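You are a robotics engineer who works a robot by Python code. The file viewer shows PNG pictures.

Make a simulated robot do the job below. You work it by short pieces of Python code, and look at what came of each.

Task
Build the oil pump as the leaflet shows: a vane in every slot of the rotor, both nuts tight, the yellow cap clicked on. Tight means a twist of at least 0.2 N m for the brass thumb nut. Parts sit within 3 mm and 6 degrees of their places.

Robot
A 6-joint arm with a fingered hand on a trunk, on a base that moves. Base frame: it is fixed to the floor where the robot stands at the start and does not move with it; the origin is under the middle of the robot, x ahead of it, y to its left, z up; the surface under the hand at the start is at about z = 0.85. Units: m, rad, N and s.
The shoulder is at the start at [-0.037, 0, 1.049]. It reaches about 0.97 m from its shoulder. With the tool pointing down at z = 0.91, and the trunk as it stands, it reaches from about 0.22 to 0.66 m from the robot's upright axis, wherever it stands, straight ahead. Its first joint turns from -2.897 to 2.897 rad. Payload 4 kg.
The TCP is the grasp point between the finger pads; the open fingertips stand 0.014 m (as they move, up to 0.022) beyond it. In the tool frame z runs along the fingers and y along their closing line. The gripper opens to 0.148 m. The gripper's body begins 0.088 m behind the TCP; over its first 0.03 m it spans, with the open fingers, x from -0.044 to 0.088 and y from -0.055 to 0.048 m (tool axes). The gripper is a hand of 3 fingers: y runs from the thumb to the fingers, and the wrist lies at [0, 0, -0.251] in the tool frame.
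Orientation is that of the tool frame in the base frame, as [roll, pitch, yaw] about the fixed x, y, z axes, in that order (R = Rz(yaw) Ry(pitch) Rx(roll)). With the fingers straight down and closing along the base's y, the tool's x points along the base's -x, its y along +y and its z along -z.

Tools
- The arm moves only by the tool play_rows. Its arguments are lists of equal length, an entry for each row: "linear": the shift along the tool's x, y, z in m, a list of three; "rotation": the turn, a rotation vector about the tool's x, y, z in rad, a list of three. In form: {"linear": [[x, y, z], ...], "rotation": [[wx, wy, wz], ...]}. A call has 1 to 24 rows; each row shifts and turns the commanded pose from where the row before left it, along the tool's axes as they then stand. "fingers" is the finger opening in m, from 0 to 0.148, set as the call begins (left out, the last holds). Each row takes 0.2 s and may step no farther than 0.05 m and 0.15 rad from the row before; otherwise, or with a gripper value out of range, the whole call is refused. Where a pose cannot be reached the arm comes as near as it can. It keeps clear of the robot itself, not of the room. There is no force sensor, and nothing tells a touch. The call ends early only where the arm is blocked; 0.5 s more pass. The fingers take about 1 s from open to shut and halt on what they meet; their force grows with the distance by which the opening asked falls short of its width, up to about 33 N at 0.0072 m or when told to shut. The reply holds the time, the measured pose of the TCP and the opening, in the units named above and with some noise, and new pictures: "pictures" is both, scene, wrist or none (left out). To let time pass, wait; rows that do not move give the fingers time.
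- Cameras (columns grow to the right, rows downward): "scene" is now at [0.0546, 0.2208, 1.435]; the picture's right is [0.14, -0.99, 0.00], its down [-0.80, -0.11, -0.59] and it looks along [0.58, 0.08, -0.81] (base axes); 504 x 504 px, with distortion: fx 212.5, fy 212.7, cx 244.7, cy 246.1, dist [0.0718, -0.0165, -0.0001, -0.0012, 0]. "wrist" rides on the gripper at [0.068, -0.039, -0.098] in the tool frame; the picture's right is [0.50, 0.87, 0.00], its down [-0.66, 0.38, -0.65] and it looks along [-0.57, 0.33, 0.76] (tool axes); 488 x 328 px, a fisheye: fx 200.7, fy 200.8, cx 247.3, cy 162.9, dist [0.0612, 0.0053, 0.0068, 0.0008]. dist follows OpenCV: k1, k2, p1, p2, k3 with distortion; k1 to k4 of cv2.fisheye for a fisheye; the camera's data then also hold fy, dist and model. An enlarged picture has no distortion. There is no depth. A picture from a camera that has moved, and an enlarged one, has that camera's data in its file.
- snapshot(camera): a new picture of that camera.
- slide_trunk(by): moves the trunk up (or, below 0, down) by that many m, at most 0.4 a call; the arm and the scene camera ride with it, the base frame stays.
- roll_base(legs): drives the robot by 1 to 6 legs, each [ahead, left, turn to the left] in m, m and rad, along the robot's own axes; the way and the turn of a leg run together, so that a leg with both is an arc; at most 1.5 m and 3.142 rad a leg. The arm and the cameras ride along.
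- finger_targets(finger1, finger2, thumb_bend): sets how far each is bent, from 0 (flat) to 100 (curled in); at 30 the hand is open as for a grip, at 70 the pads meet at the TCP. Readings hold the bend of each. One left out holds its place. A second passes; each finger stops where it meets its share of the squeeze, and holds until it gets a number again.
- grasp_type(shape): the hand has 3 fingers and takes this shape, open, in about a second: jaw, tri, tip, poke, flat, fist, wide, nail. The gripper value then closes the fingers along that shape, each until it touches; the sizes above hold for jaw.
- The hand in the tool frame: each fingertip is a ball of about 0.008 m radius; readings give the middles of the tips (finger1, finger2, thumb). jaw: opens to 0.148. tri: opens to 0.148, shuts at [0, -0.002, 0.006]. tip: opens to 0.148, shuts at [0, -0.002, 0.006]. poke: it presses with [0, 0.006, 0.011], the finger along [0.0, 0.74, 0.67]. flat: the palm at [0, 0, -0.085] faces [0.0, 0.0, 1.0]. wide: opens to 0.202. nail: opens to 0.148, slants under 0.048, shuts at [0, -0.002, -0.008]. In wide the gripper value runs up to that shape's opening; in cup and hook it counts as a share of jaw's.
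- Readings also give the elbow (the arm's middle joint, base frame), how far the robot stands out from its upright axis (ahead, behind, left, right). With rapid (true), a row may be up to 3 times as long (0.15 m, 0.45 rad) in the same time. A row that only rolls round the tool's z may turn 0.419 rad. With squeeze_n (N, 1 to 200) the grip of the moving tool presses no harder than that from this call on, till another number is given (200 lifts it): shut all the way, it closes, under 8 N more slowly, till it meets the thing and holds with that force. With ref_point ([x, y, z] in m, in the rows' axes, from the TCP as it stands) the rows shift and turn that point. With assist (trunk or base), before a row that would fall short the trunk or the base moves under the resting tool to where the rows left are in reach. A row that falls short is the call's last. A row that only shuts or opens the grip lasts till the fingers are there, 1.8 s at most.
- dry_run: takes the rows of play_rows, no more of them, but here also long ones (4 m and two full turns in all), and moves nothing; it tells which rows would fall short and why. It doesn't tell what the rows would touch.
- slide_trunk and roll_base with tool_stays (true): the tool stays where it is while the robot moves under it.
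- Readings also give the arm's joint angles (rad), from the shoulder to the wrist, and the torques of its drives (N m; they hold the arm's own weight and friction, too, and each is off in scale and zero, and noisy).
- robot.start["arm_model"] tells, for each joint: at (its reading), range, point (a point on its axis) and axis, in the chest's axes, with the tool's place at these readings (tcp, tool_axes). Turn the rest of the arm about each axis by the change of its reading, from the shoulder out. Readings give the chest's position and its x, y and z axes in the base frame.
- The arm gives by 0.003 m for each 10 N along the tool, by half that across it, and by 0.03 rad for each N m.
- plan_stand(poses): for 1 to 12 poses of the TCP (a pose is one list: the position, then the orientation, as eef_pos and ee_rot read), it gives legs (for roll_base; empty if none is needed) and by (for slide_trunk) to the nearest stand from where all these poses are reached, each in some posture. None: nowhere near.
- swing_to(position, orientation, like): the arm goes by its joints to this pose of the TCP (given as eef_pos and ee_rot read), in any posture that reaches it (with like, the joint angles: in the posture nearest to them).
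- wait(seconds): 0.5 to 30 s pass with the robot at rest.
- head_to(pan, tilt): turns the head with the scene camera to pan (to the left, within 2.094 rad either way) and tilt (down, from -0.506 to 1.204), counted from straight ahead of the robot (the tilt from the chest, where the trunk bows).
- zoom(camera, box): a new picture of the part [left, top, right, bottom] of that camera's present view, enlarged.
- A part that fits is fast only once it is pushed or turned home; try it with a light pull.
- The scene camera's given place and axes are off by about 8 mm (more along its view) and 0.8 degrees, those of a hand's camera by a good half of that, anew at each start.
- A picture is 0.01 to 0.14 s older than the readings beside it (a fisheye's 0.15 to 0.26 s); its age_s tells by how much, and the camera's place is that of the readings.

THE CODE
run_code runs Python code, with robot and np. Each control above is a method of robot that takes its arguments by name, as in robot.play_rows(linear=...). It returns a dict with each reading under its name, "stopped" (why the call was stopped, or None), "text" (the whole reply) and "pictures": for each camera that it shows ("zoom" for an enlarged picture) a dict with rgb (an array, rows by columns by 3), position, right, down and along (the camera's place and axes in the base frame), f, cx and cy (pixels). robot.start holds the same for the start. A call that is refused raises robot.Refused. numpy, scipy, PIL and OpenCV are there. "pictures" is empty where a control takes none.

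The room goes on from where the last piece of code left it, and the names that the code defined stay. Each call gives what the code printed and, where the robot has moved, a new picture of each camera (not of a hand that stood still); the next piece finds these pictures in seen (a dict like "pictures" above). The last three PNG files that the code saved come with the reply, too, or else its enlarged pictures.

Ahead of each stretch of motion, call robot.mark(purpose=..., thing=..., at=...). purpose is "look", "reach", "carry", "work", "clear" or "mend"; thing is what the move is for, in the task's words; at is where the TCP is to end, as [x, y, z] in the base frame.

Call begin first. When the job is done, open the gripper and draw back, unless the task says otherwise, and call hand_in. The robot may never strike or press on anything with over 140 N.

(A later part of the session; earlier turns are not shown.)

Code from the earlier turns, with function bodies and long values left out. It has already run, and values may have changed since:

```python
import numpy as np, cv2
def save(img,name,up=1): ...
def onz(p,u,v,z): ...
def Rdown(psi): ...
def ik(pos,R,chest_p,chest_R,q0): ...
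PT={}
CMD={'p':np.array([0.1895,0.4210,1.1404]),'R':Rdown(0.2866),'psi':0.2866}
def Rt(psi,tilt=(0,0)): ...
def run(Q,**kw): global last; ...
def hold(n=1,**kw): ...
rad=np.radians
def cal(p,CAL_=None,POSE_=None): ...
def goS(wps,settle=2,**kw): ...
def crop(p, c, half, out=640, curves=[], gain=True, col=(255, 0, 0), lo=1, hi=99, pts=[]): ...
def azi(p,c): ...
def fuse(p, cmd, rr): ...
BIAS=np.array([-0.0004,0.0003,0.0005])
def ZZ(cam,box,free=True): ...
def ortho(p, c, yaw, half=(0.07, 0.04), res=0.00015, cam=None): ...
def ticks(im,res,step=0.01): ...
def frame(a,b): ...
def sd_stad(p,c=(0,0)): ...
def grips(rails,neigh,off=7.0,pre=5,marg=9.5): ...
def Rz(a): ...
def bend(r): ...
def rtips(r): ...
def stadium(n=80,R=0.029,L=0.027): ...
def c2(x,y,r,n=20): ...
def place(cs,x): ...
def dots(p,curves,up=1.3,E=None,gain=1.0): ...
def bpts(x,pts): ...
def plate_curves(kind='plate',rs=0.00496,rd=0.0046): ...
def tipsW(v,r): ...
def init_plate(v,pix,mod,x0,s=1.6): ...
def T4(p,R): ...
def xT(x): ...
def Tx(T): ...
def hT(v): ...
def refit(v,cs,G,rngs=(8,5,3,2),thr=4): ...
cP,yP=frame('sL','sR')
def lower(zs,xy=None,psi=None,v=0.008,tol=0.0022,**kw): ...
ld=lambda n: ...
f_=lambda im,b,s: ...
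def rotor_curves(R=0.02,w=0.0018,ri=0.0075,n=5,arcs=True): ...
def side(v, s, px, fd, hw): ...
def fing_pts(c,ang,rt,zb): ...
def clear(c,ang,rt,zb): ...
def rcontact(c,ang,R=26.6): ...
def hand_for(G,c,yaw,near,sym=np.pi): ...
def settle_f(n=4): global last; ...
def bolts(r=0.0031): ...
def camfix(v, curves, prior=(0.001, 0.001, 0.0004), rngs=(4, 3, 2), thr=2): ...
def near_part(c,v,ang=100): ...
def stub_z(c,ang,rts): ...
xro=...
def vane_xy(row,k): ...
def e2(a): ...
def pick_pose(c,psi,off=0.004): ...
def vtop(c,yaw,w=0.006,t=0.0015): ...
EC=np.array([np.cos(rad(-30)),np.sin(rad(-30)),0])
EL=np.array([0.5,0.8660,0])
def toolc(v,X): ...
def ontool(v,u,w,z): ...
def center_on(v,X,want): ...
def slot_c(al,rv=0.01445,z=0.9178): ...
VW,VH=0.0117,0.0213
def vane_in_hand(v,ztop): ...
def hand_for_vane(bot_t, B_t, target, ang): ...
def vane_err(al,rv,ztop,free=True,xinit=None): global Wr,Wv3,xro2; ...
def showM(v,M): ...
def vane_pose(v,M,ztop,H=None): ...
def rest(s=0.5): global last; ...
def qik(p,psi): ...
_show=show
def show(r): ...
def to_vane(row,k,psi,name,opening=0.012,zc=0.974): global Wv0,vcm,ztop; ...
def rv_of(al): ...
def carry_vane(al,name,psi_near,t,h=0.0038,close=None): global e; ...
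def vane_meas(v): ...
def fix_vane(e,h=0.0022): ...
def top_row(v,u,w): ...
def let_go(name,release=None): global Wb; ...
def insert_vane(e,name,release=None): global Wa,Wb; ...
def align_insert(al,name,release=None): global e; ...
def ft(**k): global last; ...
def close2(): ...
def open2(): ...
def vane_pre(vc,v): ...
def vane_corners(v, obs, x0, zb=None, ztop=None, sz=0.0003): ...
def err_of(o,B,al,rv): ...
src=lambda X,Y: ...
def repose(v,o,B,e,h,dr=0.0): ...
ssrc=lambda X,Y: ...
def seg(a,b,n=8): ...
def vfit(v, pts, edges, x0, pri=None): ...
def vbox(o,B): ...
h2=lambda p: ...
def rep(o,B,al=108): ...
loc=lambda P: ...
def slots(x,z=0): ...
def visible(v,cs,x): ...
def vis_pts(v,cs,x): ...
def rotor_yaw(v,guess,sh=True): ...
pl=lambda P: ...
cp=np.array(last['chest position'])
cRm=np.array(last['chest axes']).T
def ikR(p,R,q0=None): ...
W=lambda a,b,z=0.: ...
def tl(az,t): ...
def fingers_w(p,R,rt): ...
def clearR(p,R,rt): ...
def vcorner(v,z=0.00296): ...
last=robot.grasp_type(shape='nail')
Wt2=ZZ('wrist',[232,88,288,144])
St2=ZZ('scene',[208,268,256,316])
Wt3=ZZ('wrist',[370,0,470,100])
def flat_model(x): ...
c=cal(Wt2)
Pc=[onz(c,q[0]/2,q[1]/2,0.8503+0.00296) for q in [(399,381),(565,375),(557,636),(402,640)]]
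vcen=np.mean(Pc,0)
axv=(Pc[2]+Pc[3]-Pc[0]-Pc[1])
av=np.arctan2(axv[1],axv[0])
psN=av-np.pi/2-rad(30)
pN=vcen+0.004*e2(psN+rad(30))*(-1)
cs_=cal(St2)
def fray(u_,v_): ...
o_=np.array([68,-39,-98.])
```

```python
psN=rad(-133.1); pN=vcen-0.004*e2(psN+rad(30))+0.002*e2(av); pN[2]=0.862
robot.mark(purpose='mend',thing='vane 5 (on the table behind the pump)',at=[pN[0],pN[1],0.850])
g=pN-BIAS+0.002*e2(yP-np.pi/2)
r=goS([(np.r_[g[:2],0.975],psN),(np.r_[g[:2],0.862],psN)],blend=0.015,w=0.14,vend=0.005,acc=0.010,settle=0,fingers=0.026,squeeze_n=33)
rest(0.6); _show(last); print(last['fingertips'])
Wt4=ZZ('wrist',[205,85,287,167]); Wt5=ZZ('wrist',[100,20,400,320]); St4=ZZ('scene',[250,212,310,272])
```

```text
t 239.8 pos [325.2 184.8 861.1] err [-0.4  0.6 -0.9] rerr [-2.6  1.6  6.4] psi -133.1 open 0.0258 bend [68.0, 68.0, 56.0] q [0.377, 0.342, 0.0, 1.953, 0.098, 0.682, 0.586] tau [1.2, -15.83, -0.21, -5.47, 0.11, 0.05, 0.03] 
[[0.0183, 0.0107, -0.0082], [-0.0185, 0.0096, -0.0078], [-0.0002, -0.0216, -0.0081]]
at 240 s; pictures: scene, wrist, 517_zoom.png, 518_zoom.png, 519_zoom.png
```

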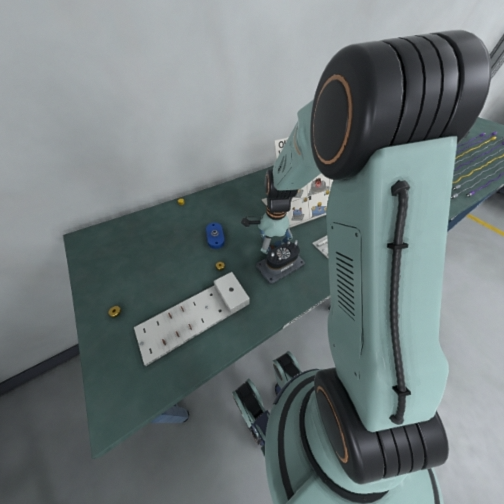

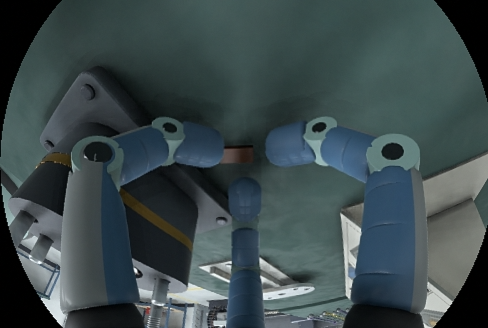

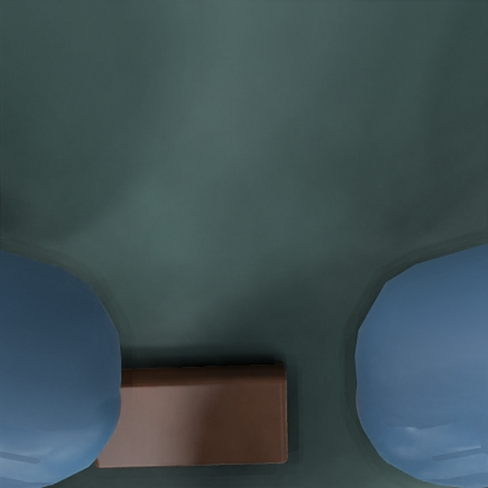

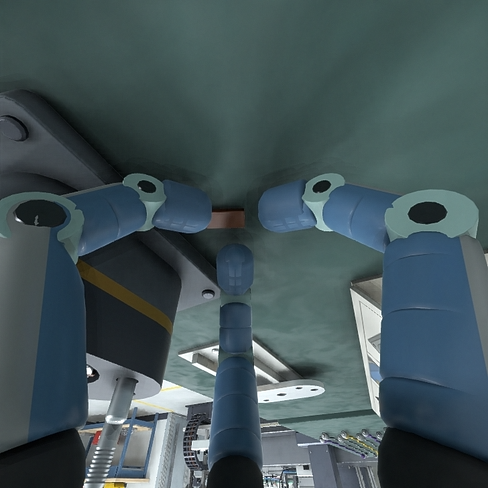

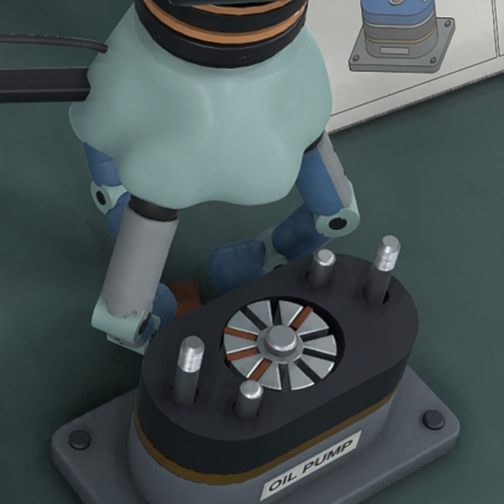

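```python
c=cal(Wt4); Pq=[onz(c,*q,0.85326) for q in [(287,382),(288,463),(98,468)]]
for P in Pq: print(toolc(Wt4,P).round(1))
vc2=(onz(c,287,382,0.85326)+onz(c,98,468,0.85326))/2; print(vc2*1e3,toolc(Wt4,vc2))
# flange edge seen from here
c5=cal(Wt5)
for q in [(35,93),(90,145),(185,240),(218,285)]: print(pl(onz(c5,*q,0.8623)))
print(pl(Wt4['tp']))
```

```text
[-1.3  5.7  8.5]
[-12.6   6.    8.5]
[-13.2 -15.5   8.5]
[319.0677 179.3346 853.26  ] [-7.2149 -4.9008  8.4812]
[ 64.6 -49.3 -56. ]
[ 43.9 -50.  -56. ]
[-15.2 -49.5 -56. ]
[-58.8 -42.2 -56. ]
[-16.8 -79.2 -56.6]
at 240 s; pictures: none, as the robot has not moved
```

```python
d=Rdown(psN)@(-0.0032*EC-0.0027*EL); xy=(CMD['p']+d)[:2]
r=run(np.array([np.r_[xy,z,psN,0,0] for z in (0.859,0.855,0.852,0.8505,0.8498)])); rest(0.5); _show(last); print(last['fingertips'])
Wt4=ZZ('wrist',[205,110,287,192],False)
c=cal(Wt4); save(crop(Wt4,(244,244),244,976)[0],'t2.png')
```

```text
t 241.4 pos [321.9 181.8 849.3] err [-0.4  0.1 -0.5] rerr [-4.   0.1  6.4] psi -133.1 open 0.0259 bend [68.0, 68.0, 56.0] q [0.38, 0.358, 0.0, 1.97, 0.103, 0.649, 0.576] tau [1.12, -14.61, -0.19, -4.71, 0.12, 0.12, 0.01] 
[[0.0183, 0.0107, -0.0082], [-0.0185, 0.0096, -0.0078], [-0.0002, -0.0216, -0.0081]]
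at 241 s; pictures: scene, wrist, t2.png
```

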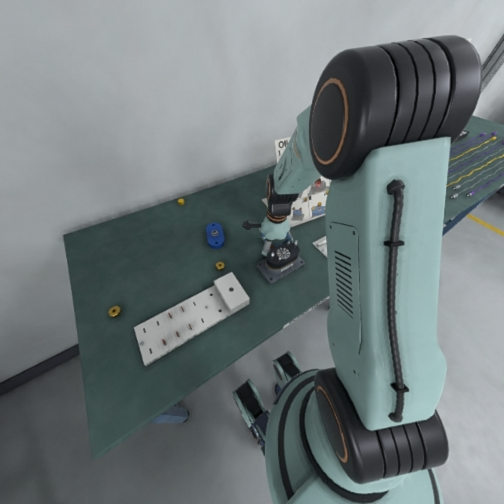

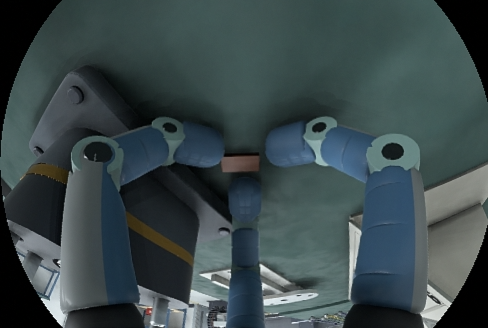

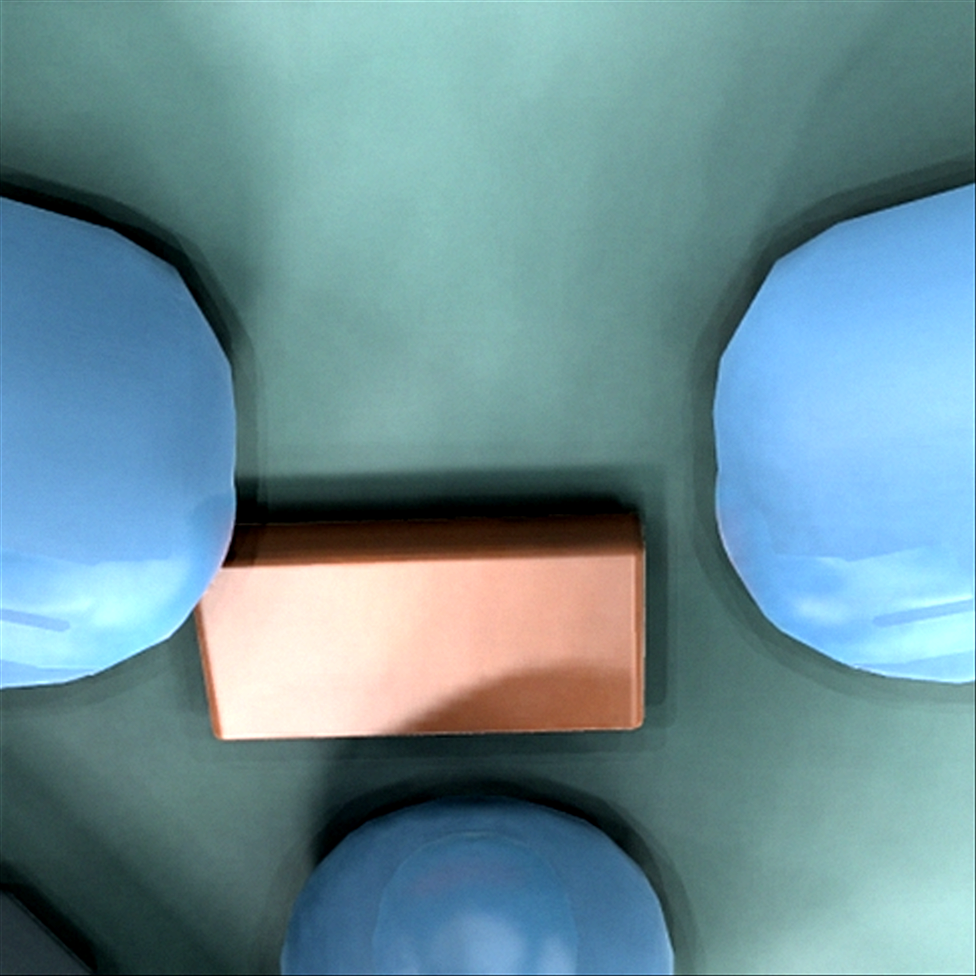

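```python
for z in (0.8515,0.8525,0.8535):
    A,B_,C_=[onz(c,q[0]/2,q[1]/2,z) for q in [(214,740),(644,729),(645,549)]]
    print(z,np.linalg.norm(A-B_)*1e3,np.linalg.norm(C_-B_)*1e3,toolc(Wt4,(A+C_)/2).round(1))
r=run(np.array([np.r_[xy,z,psN,0,0] for z in (0.8490,0.8485)])); _show(last); print(last['fingertips'])
```

```text
0.8515 21.960744290604534 11.778739319933527 [-4.8 -2.2 -1.8]
0.8525 21.70525791804424 11.641708109043709 [-4.  -2.1 -2.8]
0.8535 21.449771545483877 11.504676898153832 [-3.1 -2.1 -3.8]
t 241.9 pos [321.9 181.8 849. ] err [-0.4  0.1  0.5] rerr [-4.   0.1  6.4] psi -133.1 open 0.0266 bend [68.0, 68.0, 56.0] q [0.38, 0.358, 0.0, 1.97, 0.103, 0.648, 0.576] tau [1.25, -13.13, -0.3, -3.94, 0.19, -0.09, -0.04] 
[[0.0183, 0.0107, -0.0082], [-0.0178, 0.0117, -0.0077], [-0.0002, -0.0216, -0.0081]]
at 242 s; pictures: scene, wrist
```

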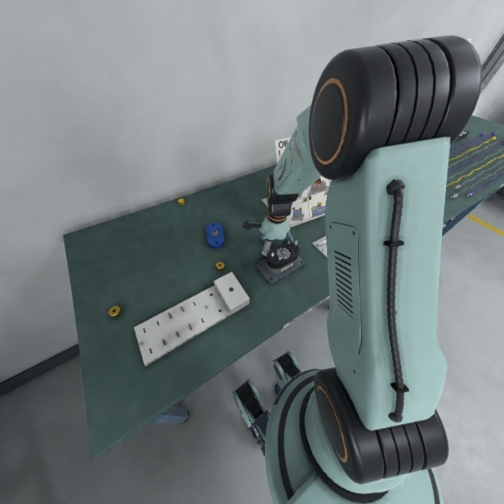

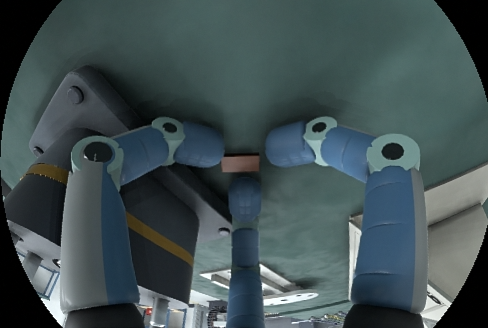

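```python
xy=(CMD['p']+Rdown(psN)@(-0.0019*EL))[:2]
r=run(np.array([np.r_[xy,0.8487,psN,0,0]]*3),fingers=0.007,squeeze_n=5); print(last['fingertips'],last['opening'])
rest(0.5); _show(last); print(last['fingertips'])
Wt4=ZZ('wrist',[205,110,287,192],False); save(crop(Wt4,(244,244),244,976)[0],'t2.png')
```

```text
[[0.0134, 0.0079, -0.008], [-0.013, 0.007, -0.008], [-0.0001, -0.015, -0.0083]] 0.0149
t 243.5 pos [321.6 182.7 849.1] err [1.2 0.6 0.4] rerr [-4.   0.1  6.4] psi -133.1 open 0.0161 bend [72.0, 72.0, 59.0] q [0.38, 0.356, 0.0, 1.976, 0.105, 0.644, 0.576] tau [1.01, -13.96, -0.38, -4.3, 0.17, 0.23, 0.01] 
[[0.0122, 0.007, -0.0082], [-0.013, 0.0073, -0.0087], [0.0004, -0.0156, -0.0093]]
at 243 s; pictures: scene, wrist, t2.png
```

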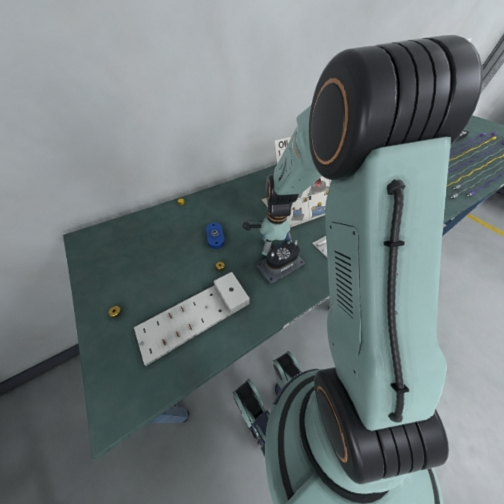

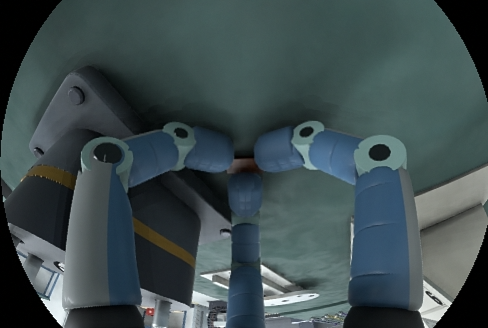

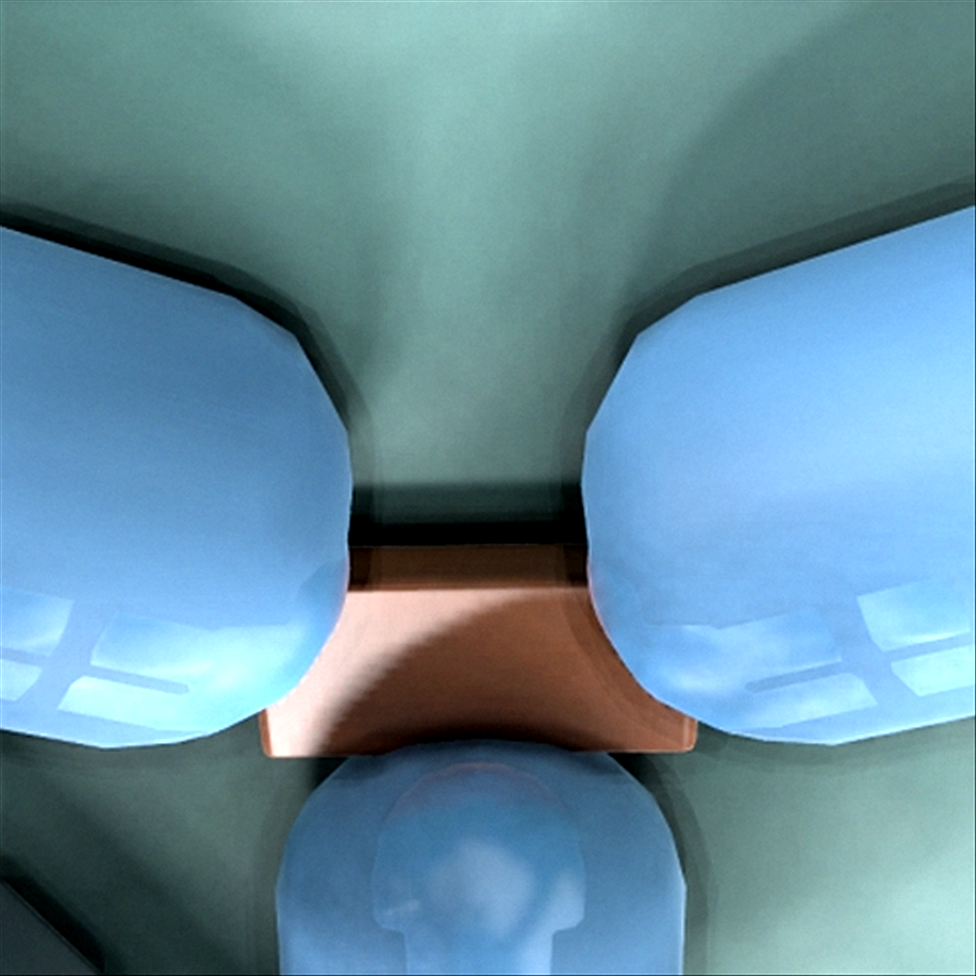

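```python
r=run(np.array([np.r_[xy,z,psN,0,0] for z in (0.8515,0.857)])); rest(0.5); _show(last); print(last['fingertips'])
Wt4=ZZ('wrist',[205,110,287,192]); save(crop(Wt4,(244,244),244,976)[0],'t2.png')
```

```text
t 244.7 pos [320.8 182.  856.4] err [ 0.4 -0.1 -0.6] rerr [-2.6  1.6  6.4] psi -133.1 open 0.016 bend [72.0, 72.0, 59.0] q [0.38, 0.342, 0.0, 1.972, 0.101, 0.661, 0.578] tau [1.03, -15.36, -0.24, -5.24, 0.11, 0.04, 0.02] 
[[0.0122, 0.007, -0.0082], [-0.013, 0.0073, -0.0087], [0.0002, -0.0165, -0.0093]]
at 245 s; pictures: scene, wrist, t2.png
```

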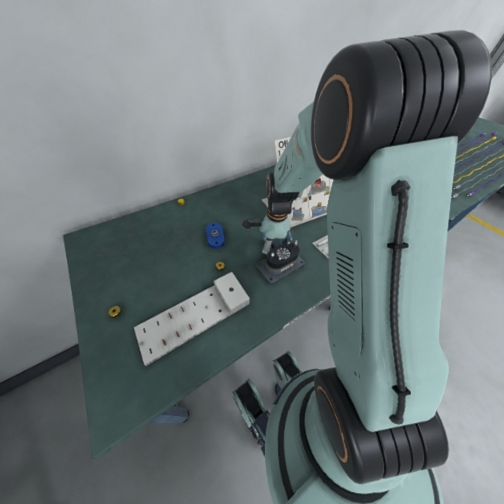

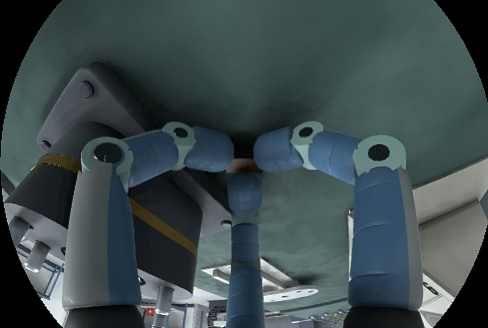

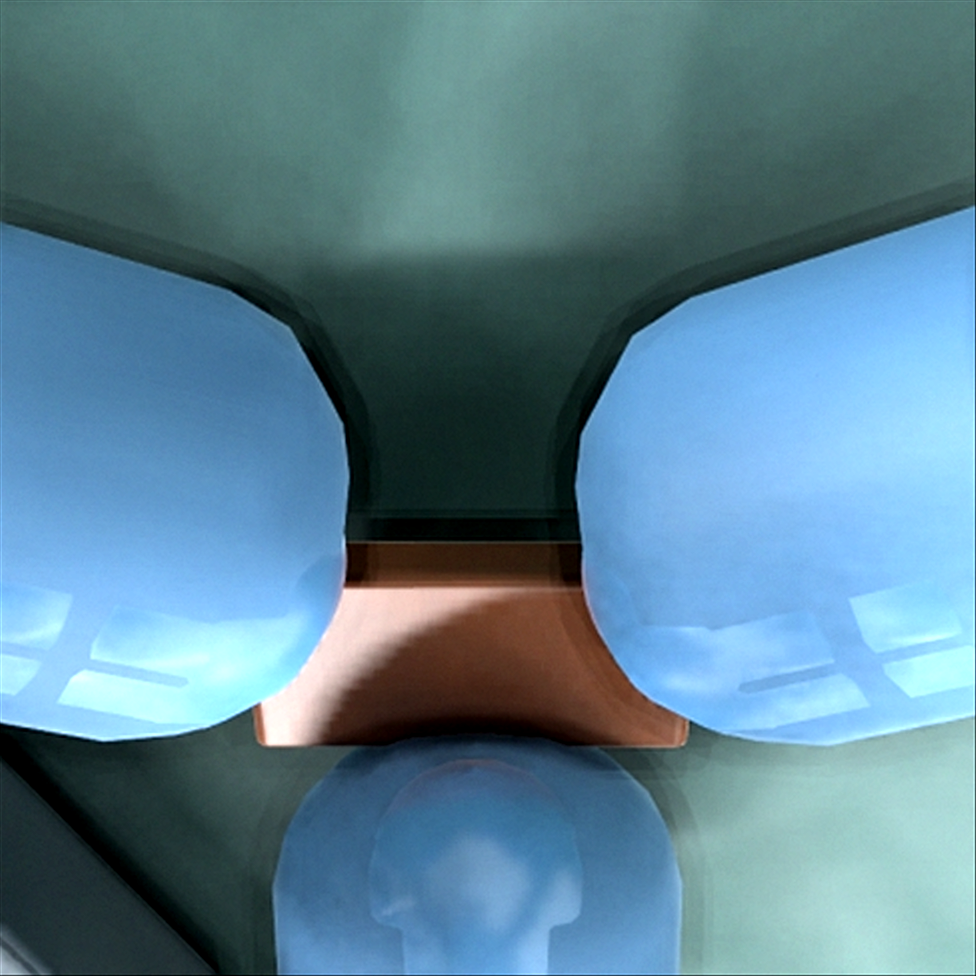

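```python
c=cal(Wt4); zt=Wt4['tp'][2]+0.0025
A,B_=[onz(c,q[0]/2,q[1]/2,zt) for q in [(257,746),(688,746)]]; tv=toolc(Wt4,(A+B_)/2)+[5.85,0,0]; print(tv,np.linalg.norm(A-B_))
kC=np.array([0.2379,0.3438,0.8882]); aK=rad(16.8-45); psK=aK-rad(120)
vK=kC-0.005*e2(aK); gK=vK-Rdown(psK)@(tv[0]*EC+tv[1]*EL)*1e-3-BIAS; gK[2]=0.8895
robot.mark(purpose='mend',thing='vane 5 (onto the tray block for a regrip)',at=[gK[0],gK[1],0.888])
p0=CMD['p'].copy()
r=goS([(np.r_[p0[:2]+0.006*e2(yP-np.pi/2)[:2],0.885],psN),(np.array([0.322,0.275,0.900]),rad(-140)),(np.r_[gK[:2],0.900],psK),(gK,psK)],blend=[0.012,0.04,0.006],vstart=0.008,vend=0.004,acc=0.012,settle=0)
rest(0.5); _show(last); print(last['fingertips'])
Wk=ZZ('wrist',[195,95,297,197]); Sk=ZZ('scene',[212,254,252,294]); save(np.hstack([crop(Wk,(244,244),244,976)[0],crop(Sk,(252,252),252,976)[0]]),'t2.png')
```

```text
[-5.0575  0.2699 -2.4744] 0.02191585098402847
t 247.5 pos [236.4 352.  888.7] err [ 0.4  1.6 -0.8] rerr [-0.6  2.   2. ] psi -148.2 open 0.0143 bend [73.0, 71.0, 60.0] q [-0.056, 0.141, 0.0, 2.168, -0.016, 0.653, 1.368] tau [-0.04, -12.27, -0.28, -5.26, 0.13, -0.05, -0.01] 
[[0.0117, 0.0064, -0.0092], [-0.013, 0.007, -0.0076], [0.0, -0.0133, -0.0108]]
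at 247 s; pictures: scene, wrist, t2.png
```

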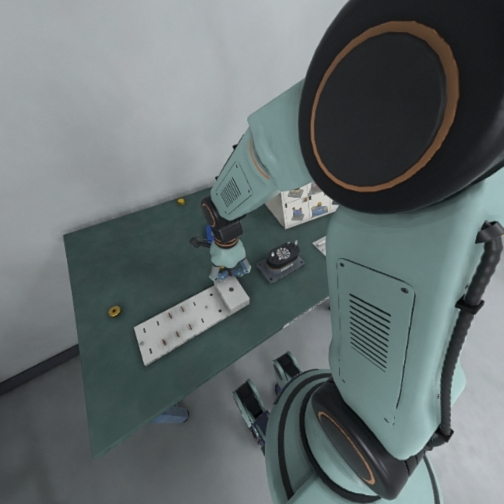

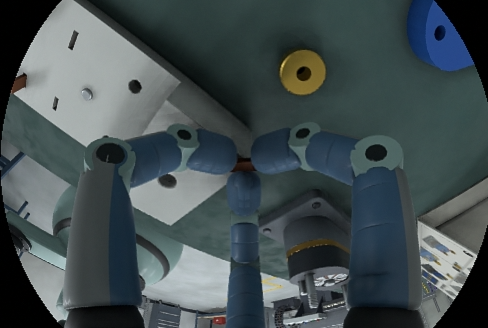

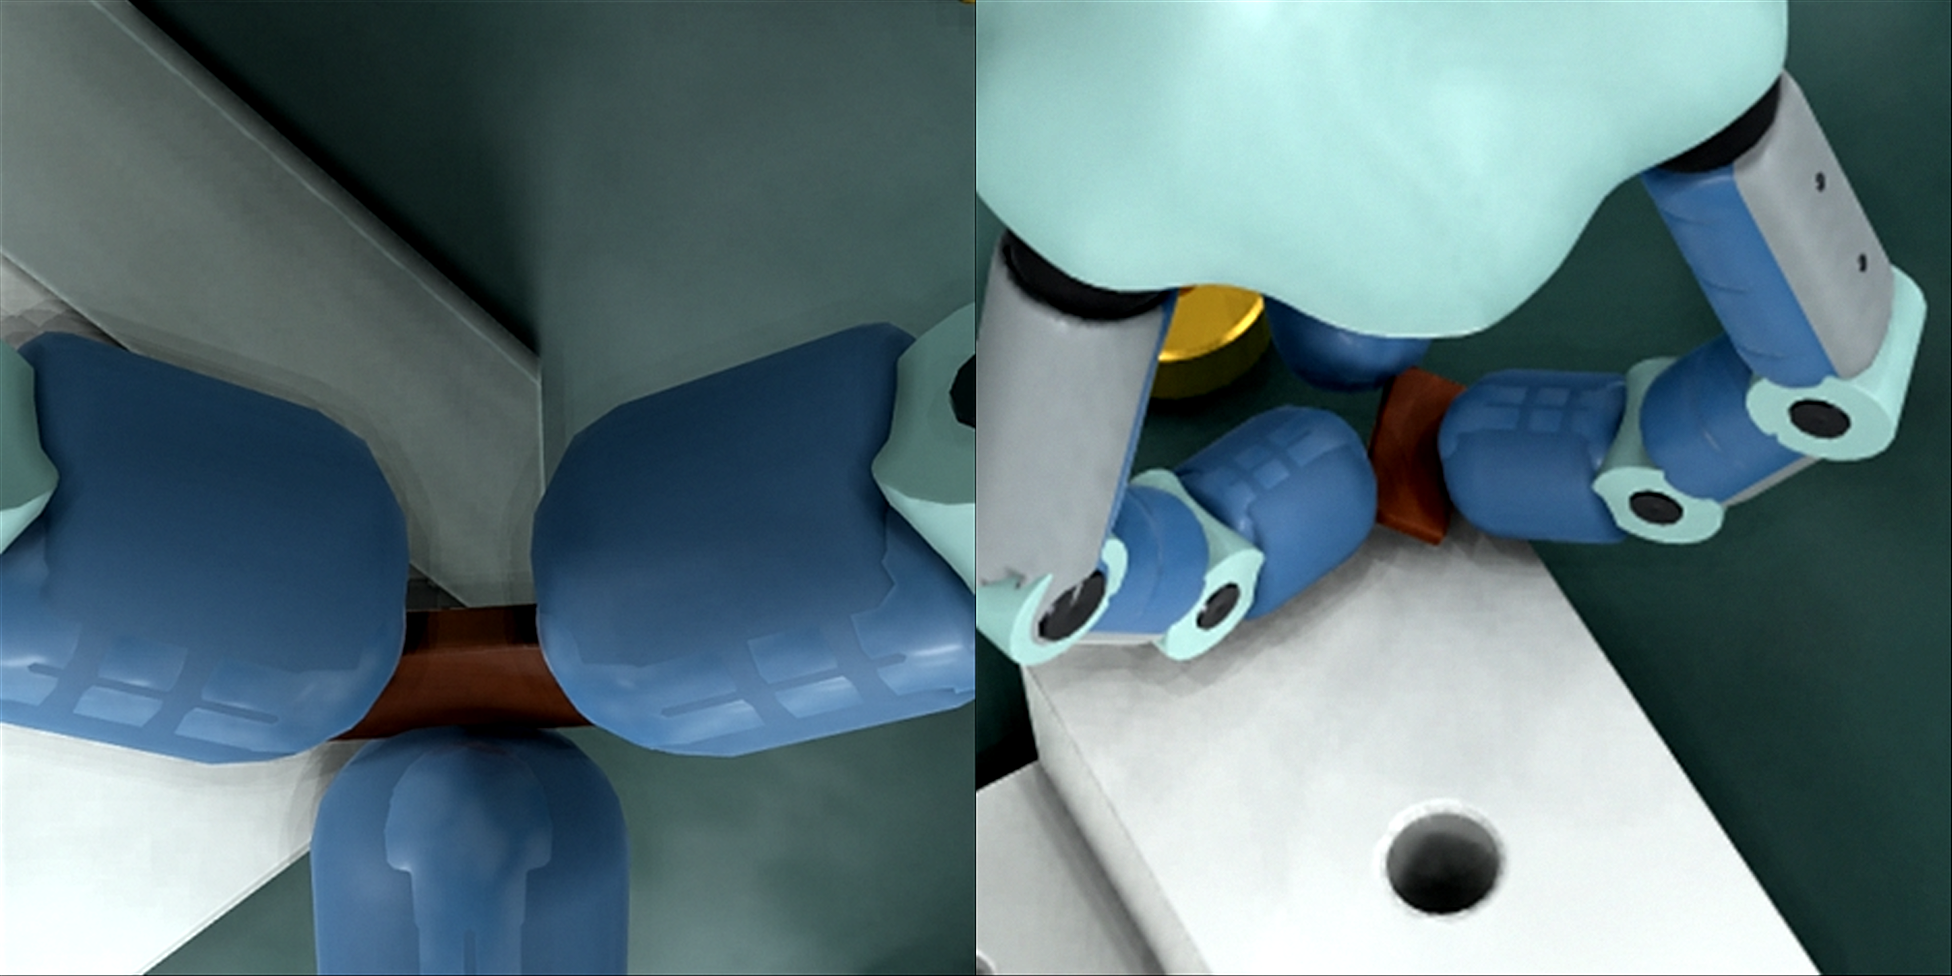

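```python
c=cal(Wk)
for z in (0.8872,0.8882):
    ap=onz(c,551/2,668/2,z); bt=onz(c,538/2,355/2,z-0.0379); print(z,toolc(Wk,ap).round(1),toolc(Wk,bt).round(1))
for zz in (-0.001,-0.0018): print('far top',toolc(Wk,onz(c,475/2,731/2,Wk['tp'][2]-zz)).round(1))
for zz in (-0.005,): print('near top',toolc(Wk,onz(c,475/2,647/2,Wk['tp'][2]-zz)).round(1))
print(Wk['tp'])
```

```text
0.8872 [-8.4  5.2  2. ] [-7.9  5.1 39.9]
0.8882 [-7.5  5.1  1. ] [-7.3  5.1 38.9]
far top [-11.2   0.2  -1. ]
far top [-10.4   0.2  -1.8]
near top [-0.5  0.3 -5. ]
[0.236  0.3518 0.8892]
at 247 s; pictures: none, as the robot has not moved
```

```python
p=CMD['p']+Rdown(psK)@(-0.0018*EC-0.0005*EL)
r=run(np.array([np.r_[p[:2],0.8895,psK,0,0],np.r_[p[:2],0.8888,psK,0,0]]))
r=hold(2,fingers=0.028,squeeze_n=33); rest(0.5); _show(last); print(last['fingertips'])
Wk=ZZ('wrist',[195,95,297,197]); Sk=ZZ('scene',[212,254,252,294]); save(np.hstack([crop(Wk,(244,244),244,976)[0],crop(Sk,(252,252),252,976)[0]]),'t2.png')
```

```text
t 249.6 pos [234.9 349.  888. ] err [ 0.1 -0.1 -0.8] rerr [-0.6  2.   2. ] psi -148.2 open 0.027 bend [68.0, 67.0, 56.0] q [-0.052, 0.141, 0.0, 2.173, -0.016, 0.649, 1.365] tau [0.19, -12.36, -0.21, -5.33, 0.11, 0.0, 0.0] 
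[[0.0186, 0.0111, -0.0077], [-0.0186, 0.011, -0.0087], [0.0001, -0.0216, -0.008]]
at 250 s; pictures: scene, wrist, t2.png
```

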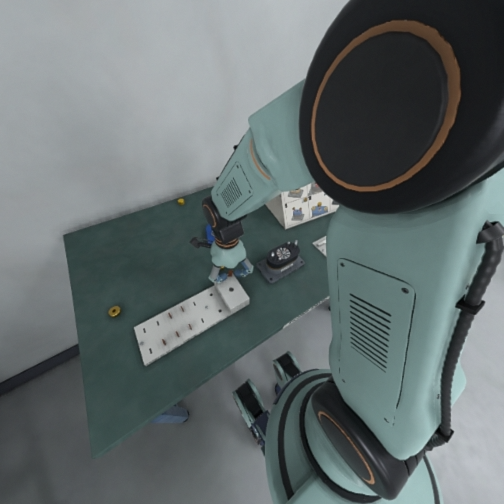

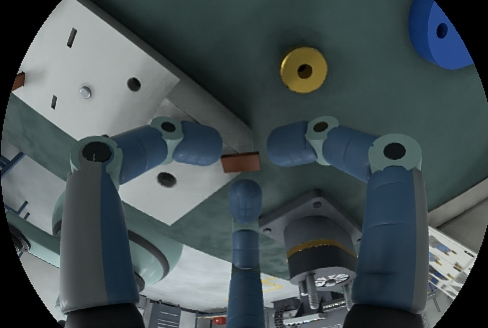

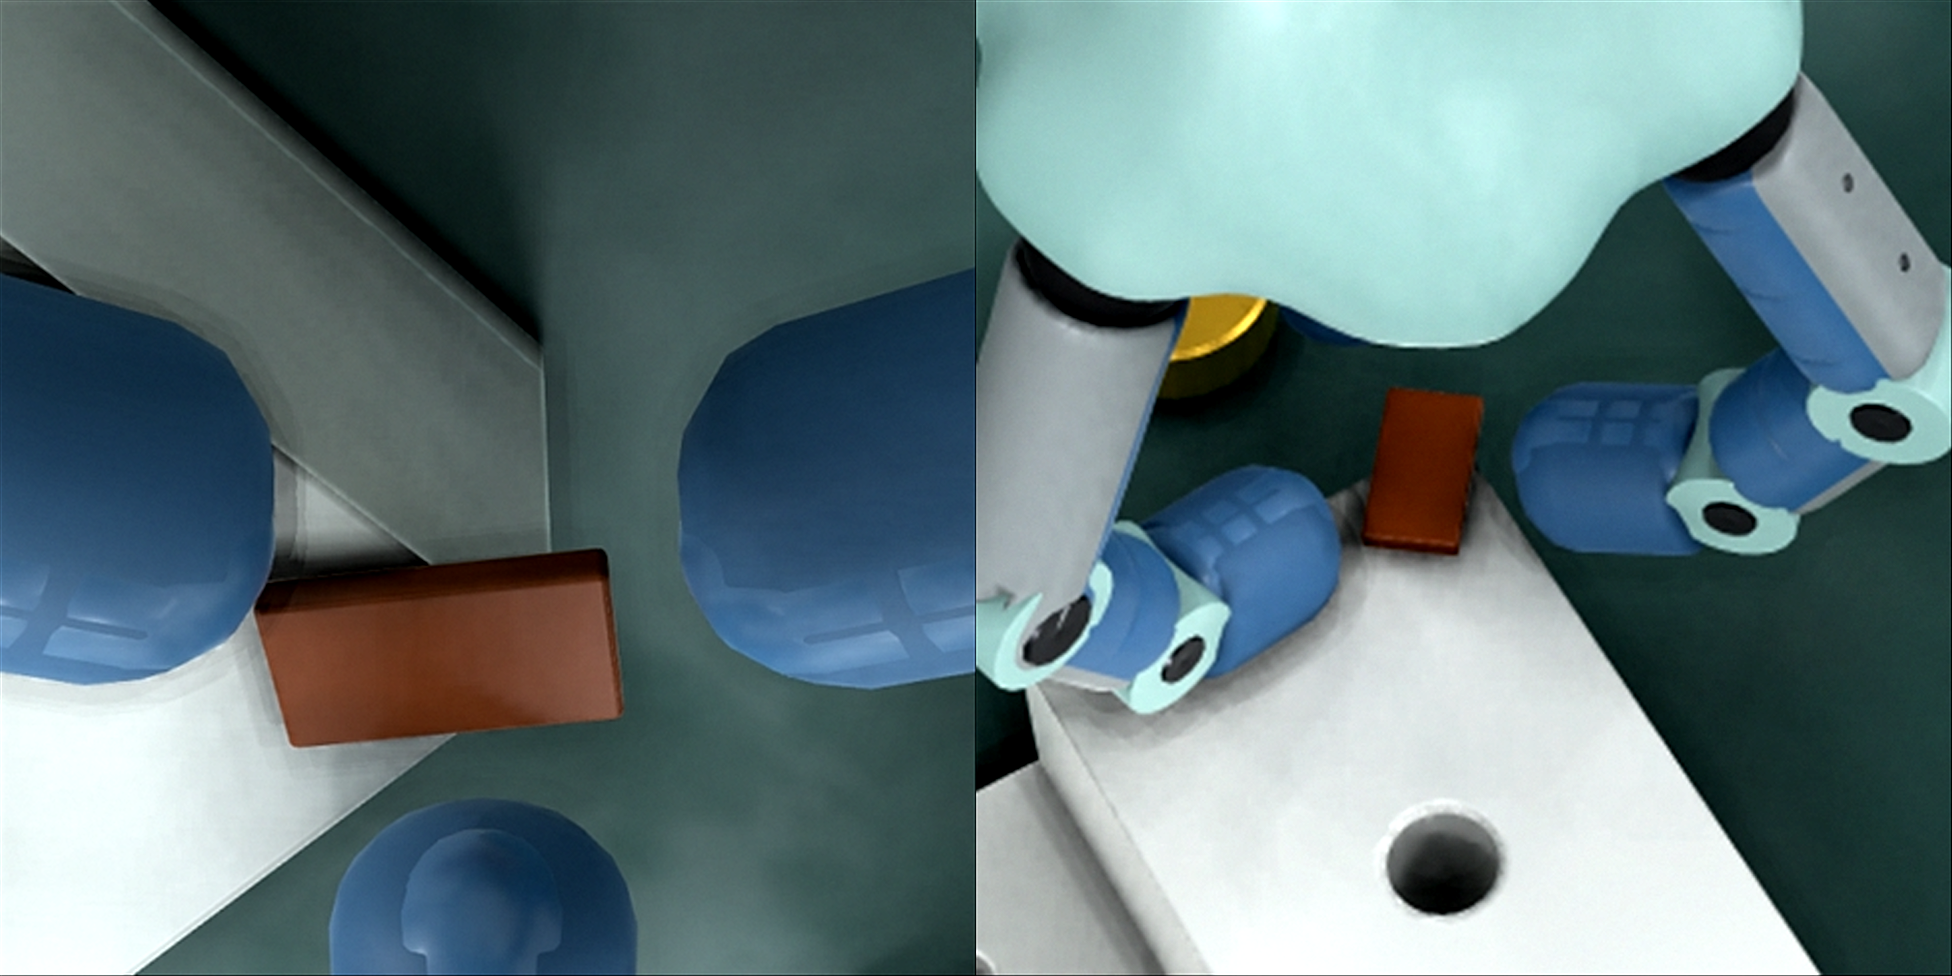

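```python
c=cal(Wk); ap=onz(c,558.8/2,659/2,0.8882); print(ap*1e3)
Pc=[onz(c,q[0]/2,q[1]/2,0.8882+0.00296)-ap+kC for q in [(256,617),(608,582),(624,717),(292,747)]]
print(np.linalg.norm(np.diff(np.array(Pc+Pc[:1]),axis=0),axis=1)*1e3)
vcen=np.mean(Pc,0); axv=(Pc[2]+Pc[1]-Pc[0]-Pc[3]); av=np.arctan2(axv[1],axv[0]); print(vcen*1e3,np.degrees(av))
eF,eR=e2(rad(16.8)),e2(rad(16.8-90))
def dblock(P):
    d=P-kC; return np.linalg.norm(np.maximum([d@eF,d@eR,d[2]],0))*1e3
for back in (2.5,3.2,4):
  pc_=vcen+(VH/2-back*1e-3)*e2(av)-[0,0,0.0015]
  print(back,[[round(dblock(pc_+s*l*1e-3*e2(av+np.pi/2)),1) for l in (13.9,12)] for s in (1,-1)])
TK=rad(55); psG=av-rad(30); RG=Rt(psG,tl(av,TK))
def tcp_for(pin,R,r_): return pin-R@(EC*r_/2*1e-3+[0,0,0.006])
pin=vcen+(VH/2-0.003)*e2(av)-[0,0,0.0015]; pG=tcp_for(pin,RG,14.5); print(pG*1e3,ikR(pG,RG))
for r_ in (19,14,8):
    P,Rr=fingers_w(pG,RG,r_); print(r_,'table',((P[:,2]-0.8503)*1e3-Rr).min().round(1),'block',[round(min(dblock(p_)-r for p_,r in zip(P[k*27:k*27+27],Rr)),1) for k in range(3)],'posts',clearR(pG,RG,r_))
# placing
for al in (58.4,94.4,130.4,166.4,238.4,274.4):
  for sg in (1,-1):
    ac=yP+rad(al)+sg*np.pi/2   # the camera's side = the side the hand leans to
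    ps=(ac-rad(210)+rad(270))%(2*np.pi)-rad(270); R=Rt(ps,tl(ac,np.pi/2-TK))
    pp=tcp_for(np.r_[xro[:2],0.9182+0.013]+0.0155*e2(yP+rad(al)),R,14)
    q0=np.array(last['joint angles']); q0[6]=-0.5-(ps+rad(73.5)); q,er=ikR(pp,R,q0)
    print(al,sg,'psi',round(np.degrees(ps)),'lean',round(np.degrees(ac)%360),'clear',clearR(pp,R,14),clearR(pp,R,18),q.round(2),round(er,4))
```

```text
[237.1815 341.4999 888.2   ]
[21.3914 11.0706 21.4506 10.9746]
[232.4134 348.8769 891.16  ] -21.41101162531752
2.5 [[np.float64(11.3), np.float64(10.1)], [np.float64(9.6), np.float64(8.2)]]
3.2 [[np.float64(10.8), np.float64(9.6)], [np.float64(9.2), np.float64(7.7)]]
4 [[np.float64(10.1), np.float64(9.0)], [np.float64(8.7), np.float64(7.2)]]
[247.9826 342.7719 887.1626] (array([ 0.2047,  0.7031,  0.    ,  1.5145,  0.3947,  1.6599, -0.7653]), np.float64(1.0079930683762074e-09))
19 table 8.8 block [np.float64(3.4), np.float64(7.5), np.float64(2.4)] posts 60.9
14 table 12.9 block [np.float64(1.4), np.float64(4.7), np.float64(-0.5)] posts 63.3
8 table 16.4 block [np.float64(-0.5), np.float64(1.3), np.float64(-3.6)] posts 66.5
58.4 1 psi 45 lean 255 clear -1.9 -4.1 [ 0.82  0.14  0.    2.24  0.86  1.04 -3.5 ] 0.0
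58.4 -1 psi -135 lean 75 clear -1.2 -1.7 [ 0.05  0.17  0.    2.11 -0.59  1.09  1.41] 0.0
94.4 1 psi 81 lean 291 clear 7.0 4.9 [ 0.73  0.29  0.    1.97  0.54  1.29 -3.75] 0.0
94.4 -1 psi -99 lean 111 clear 4.6 5.2 [ 0.02 -0.01  0.    2.38 -0.95  0.77  1.18] 0.0
130.4 1 psi -243 lean 327 clear 2.2 3.9 [0.57 0.39 0.   1.77 0.25 1.44 2.25] 0.0
130.4 -1 psi -63 lean 147 clear 0.6 -1.7 [ 0.22 -0.16  0.    2.59 -1.47  0.32  0.99] 0.0
166.4 1 psi -207 lean 3 clear -7.9 -9.0 [ 0.4   0.41  0.    1.7  -0.04  1.46  1.92] 0.0
166.4 -1 psi -27 lean 183 clear 5.5 4.8 [ 0.6  -0.15  0.    2.61 -1.38 -0.29  0.08] 0.0
238.4 1 psi -135 lean 75 clear -2.1 -4.1 [ 0.08  0.22  0.    2.01 -0.6   1.11  1.36] 0.0
238.4 -1 psi 45 lean 255 clear -2.5 -3.6 [ 0.8   0.2   0.    2.14  0.85  1.06 -3.45] 0.0
274.4 1 psi -99 lean 111 clear 6.9 4.3 [ 0.01  0.05  0.    2.29 -0.92  0.79  1.15] 0.0
274.4 -1 psi 81 lean 291 clear 6.1 6.8 [ 0.68  0.33  0.    1.89  0.55  1.3  -3.69] 0.0
at 250 s; pictures: none, as the robot has not moved
```

```python
al=166.4; ac=yP+rad(al)-np.pi/2; ps=ac-rad(210)
for tk in (55,60):
  for dz,dx in ((0,0),(-0.06,0),(-0.12,0),(0,-0.06),(0,-0.1)):
    R=Rt(ps,tl(ac,rad(90-tk))); pp=tcp_for(np.r_[xro[:2],0.9182+0.013]+0.016*e2(yP+rad(al)),R,14)
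    cpp=cp+[0,0,dz]+dx*e2(0.29)
    q,er=ik(pp,R,cpp,cRm,np.array([0.5,-0.1,0,2.3,0.3,0.3,-1.6])); q1,_=ik(pp+[0,0,0.06],R,cpp,cRm,q)
    Rg=Rt(psG,tl(av,rad(tk))); q2,_=ik(tcp_for(pin,Rg,14.5),Rg,cpp,cRm,np.array([0.2,0.7,0,1.5,0.4,1.6,-0.7]))
    print(tk,dz,dx,q.round(2),q1.round(2),'pick',q2.round(2),clearR(pp,R,14))
  Rg=Rt(psG,tl(av,rad(tk)))
  for r_ in (18,14):
    P,Rr=fingers_w(tcp_for(pin,Rg,14.5),Rg,r_); print('table',((P[:,2]-0.8503)*1e3-Rr).min().round(1))
```

```text
55 0 0 [ 0.6  -0.15  0.    2.61  1.76  0.3  -3.06] [ 0.63 -0.31  0.    2.52  1.03  0.36 -2.32] pick [ 0.2   0.7   0.    1.51  0.39  1.66 -0.77] 5.2
55 -0.06 0 [ 0.63 -0.31  0.    2.52  1.03  0.36 -2.32] [ 0.66 -0.42  0.    2.41  0.7   0.53 -1.96] pick [ 0.21  0.6   0.    1.51  0.4   1.76 -0.73] 5.2
55 -0.12 0 [ 0.66 -0.42  0.    2.41  0.7   0.53 -1.96] [ 0.69 -0.49  0.    2.28  0.56  0.71 -1.81] pick [ 0.21  0.52  0.    1.47  0.41  1.87 -0.68] 5.2
55 0 -0.06 [ 0.48 -0.04  0.    2.45  1.74  0.21 -2.94] [ 0.5  -0.18  0.    2.38  0.9   0.28 -2.1 ] pick [ 0.19  0.84  0.    1.22  0.42  1.8  -0.69] 5.2
55 0 -0.1 [ 0.42  0.03  0.    2.35  1.61  0.17 -2.77] [ 0.44 -0.1   0.    2.28  0.76  0.26 -1.92] pick [ 0.17  0.96  0.    0.96  0.44  1.92 -0.62] 5.2
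table 9.6
table 12.9
60 0 0 [ 0.58 -0.14  0.    2.54  1.26  0.27 -2.55] [ 0.6  -0.29  0.    2.46  0.73  0.41 -2.  ] pick [ 0.21  0.76  0.    1.46  0.41  1.74 -0.77] 3.7
60 -0.06 0 [ 0.6  -0.29  0.    2.46  0.73  0.41 -2.  ] [ 0.63 -0.39  0.    2.35  0.52  0.6  -1.79] pick [ 0.22  0.66  0.    1.47  0.42  1.83 -0.73] 3.7
60 -0.12 0 [ 0.63 -0.39  0.    2.35  0.52  0.6  -1.79] [ 0.66 -0.44  0.    2.21  0.44  0.78 -1.69] pick [ 0.22  0.57  0.    1.44  0.43  1.94 -0.68] 3.7
60 0 -0.06 [ 0.47 -0.03  0.    2.39  1.06  0.21 -2.26] [ 0.49 -0.16  0.    2.31  0.58  0.37 -1.77] pick [ 0.19  0.9   0.    1.15  0.45  1.89 -0.68] 3.7
60 0 -0.1 [ 0.42  0.04  0.    2.28  0.85  0.2  -2.  ] [ 0.43 -0.07  0.    2.21  0.47  0.36 -1.62] pick [ 0.18  1.03  0.    0.87  0.48  2.02 -0.6 ] 3.7
table 4.9
table 6.8
at 250 s; pictures: none, as the robot has not moved
```

```python
TK=rad(58); RG=Rt(psG,tl(av,TK)); pin=vcen+(VH/2-0.0028)*e2(av)-[0,0,0.0015]; pG=tcp_for(pin,RG,14.5)
robot.mark(purpose='mend',thing='vane 5 (regrip across its width)',at=pG.tolist())
r=goS([(CMD['p']+[0,0,0.05],CMD['psi'])],vstart=0.006,acc=0.012,settle=0)
last=robot.grasp_type(shape='jaw')
last=robot.slide_trunk(by=-0.08,tool_stays=True); print(last['stopped'],last['eef_pos'],CMD['p'],last['ee_rot'],last['chest position'])
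```

```text
None [0.2351, 0.3497, 0.9395] [0.2348 0.3491 0.9388] [-3.141, 0.002, 0.557] [-0.1603, 0.2125, 0.9782]
at 254 s; pictures: scene, wrist
```

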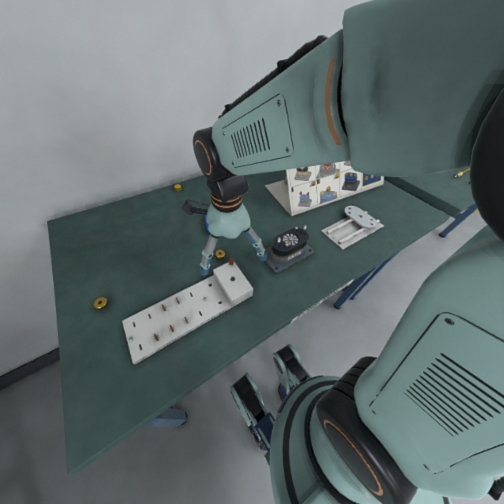

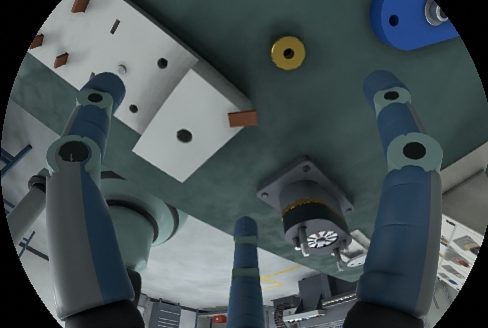

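```python
rest(0.5)
Wk2=ZZ('wrist',[215,92,271,148]); Wk3=ZZ('wrist',[125,45,275,195])
save(crop(Wk2,(244,244),244,976)[0],'t2.png')
zb=-RG[:,2]
r=goS([(pG-BIAS+0.035*zb+[0,0,0.02],psG,tl(av,TK)),(pG-BIAS+0.012*zb+[0,0,0.002],psG,tl(av,TK))],blend=0.012,vend=0.004,acc=0.010,settle=0,fingers=0.021,squeeze_n=33)
rest(0.6); _show(last); print(last['fingertips'])
Wg=ZZ('wrist',[205,95,287,177]); Wg2=ZZ('wrist',[130,0,360,230]); Sg=ZZ('scene',[212,243,252,283])
save(np.hstack([crop(Wg,(244,244),244,976)[0],crop(Sg,(252,252),252,976)[0]]),'t3.png'); save(crop(Wg2,(244,244),244,976)[0],'t4.png')
```

```text
t 258.8 pos [258.1 338.9 894.2] err [ 0.2  0.2 -0.4] rerr [-8.   1.8  1.2] psi -51.4 open 0.0216 bend [64.0, 65.0, 64.0] q [0.225, 0.592, 0.0, 1.431, 0.412, 1.873, -0.712] tau [1.05, -19.69, -0.24, -5.68, 0.41, 0.84, 0.03] 
[[0.0157, 0.0094, 0.006], [-0.0162, 0.0093, 0.0063], [0.0, -0.0196, 0.006]]
at 259 s; pictures: scene, wrist, t2.png, t3.png, t4.png
```

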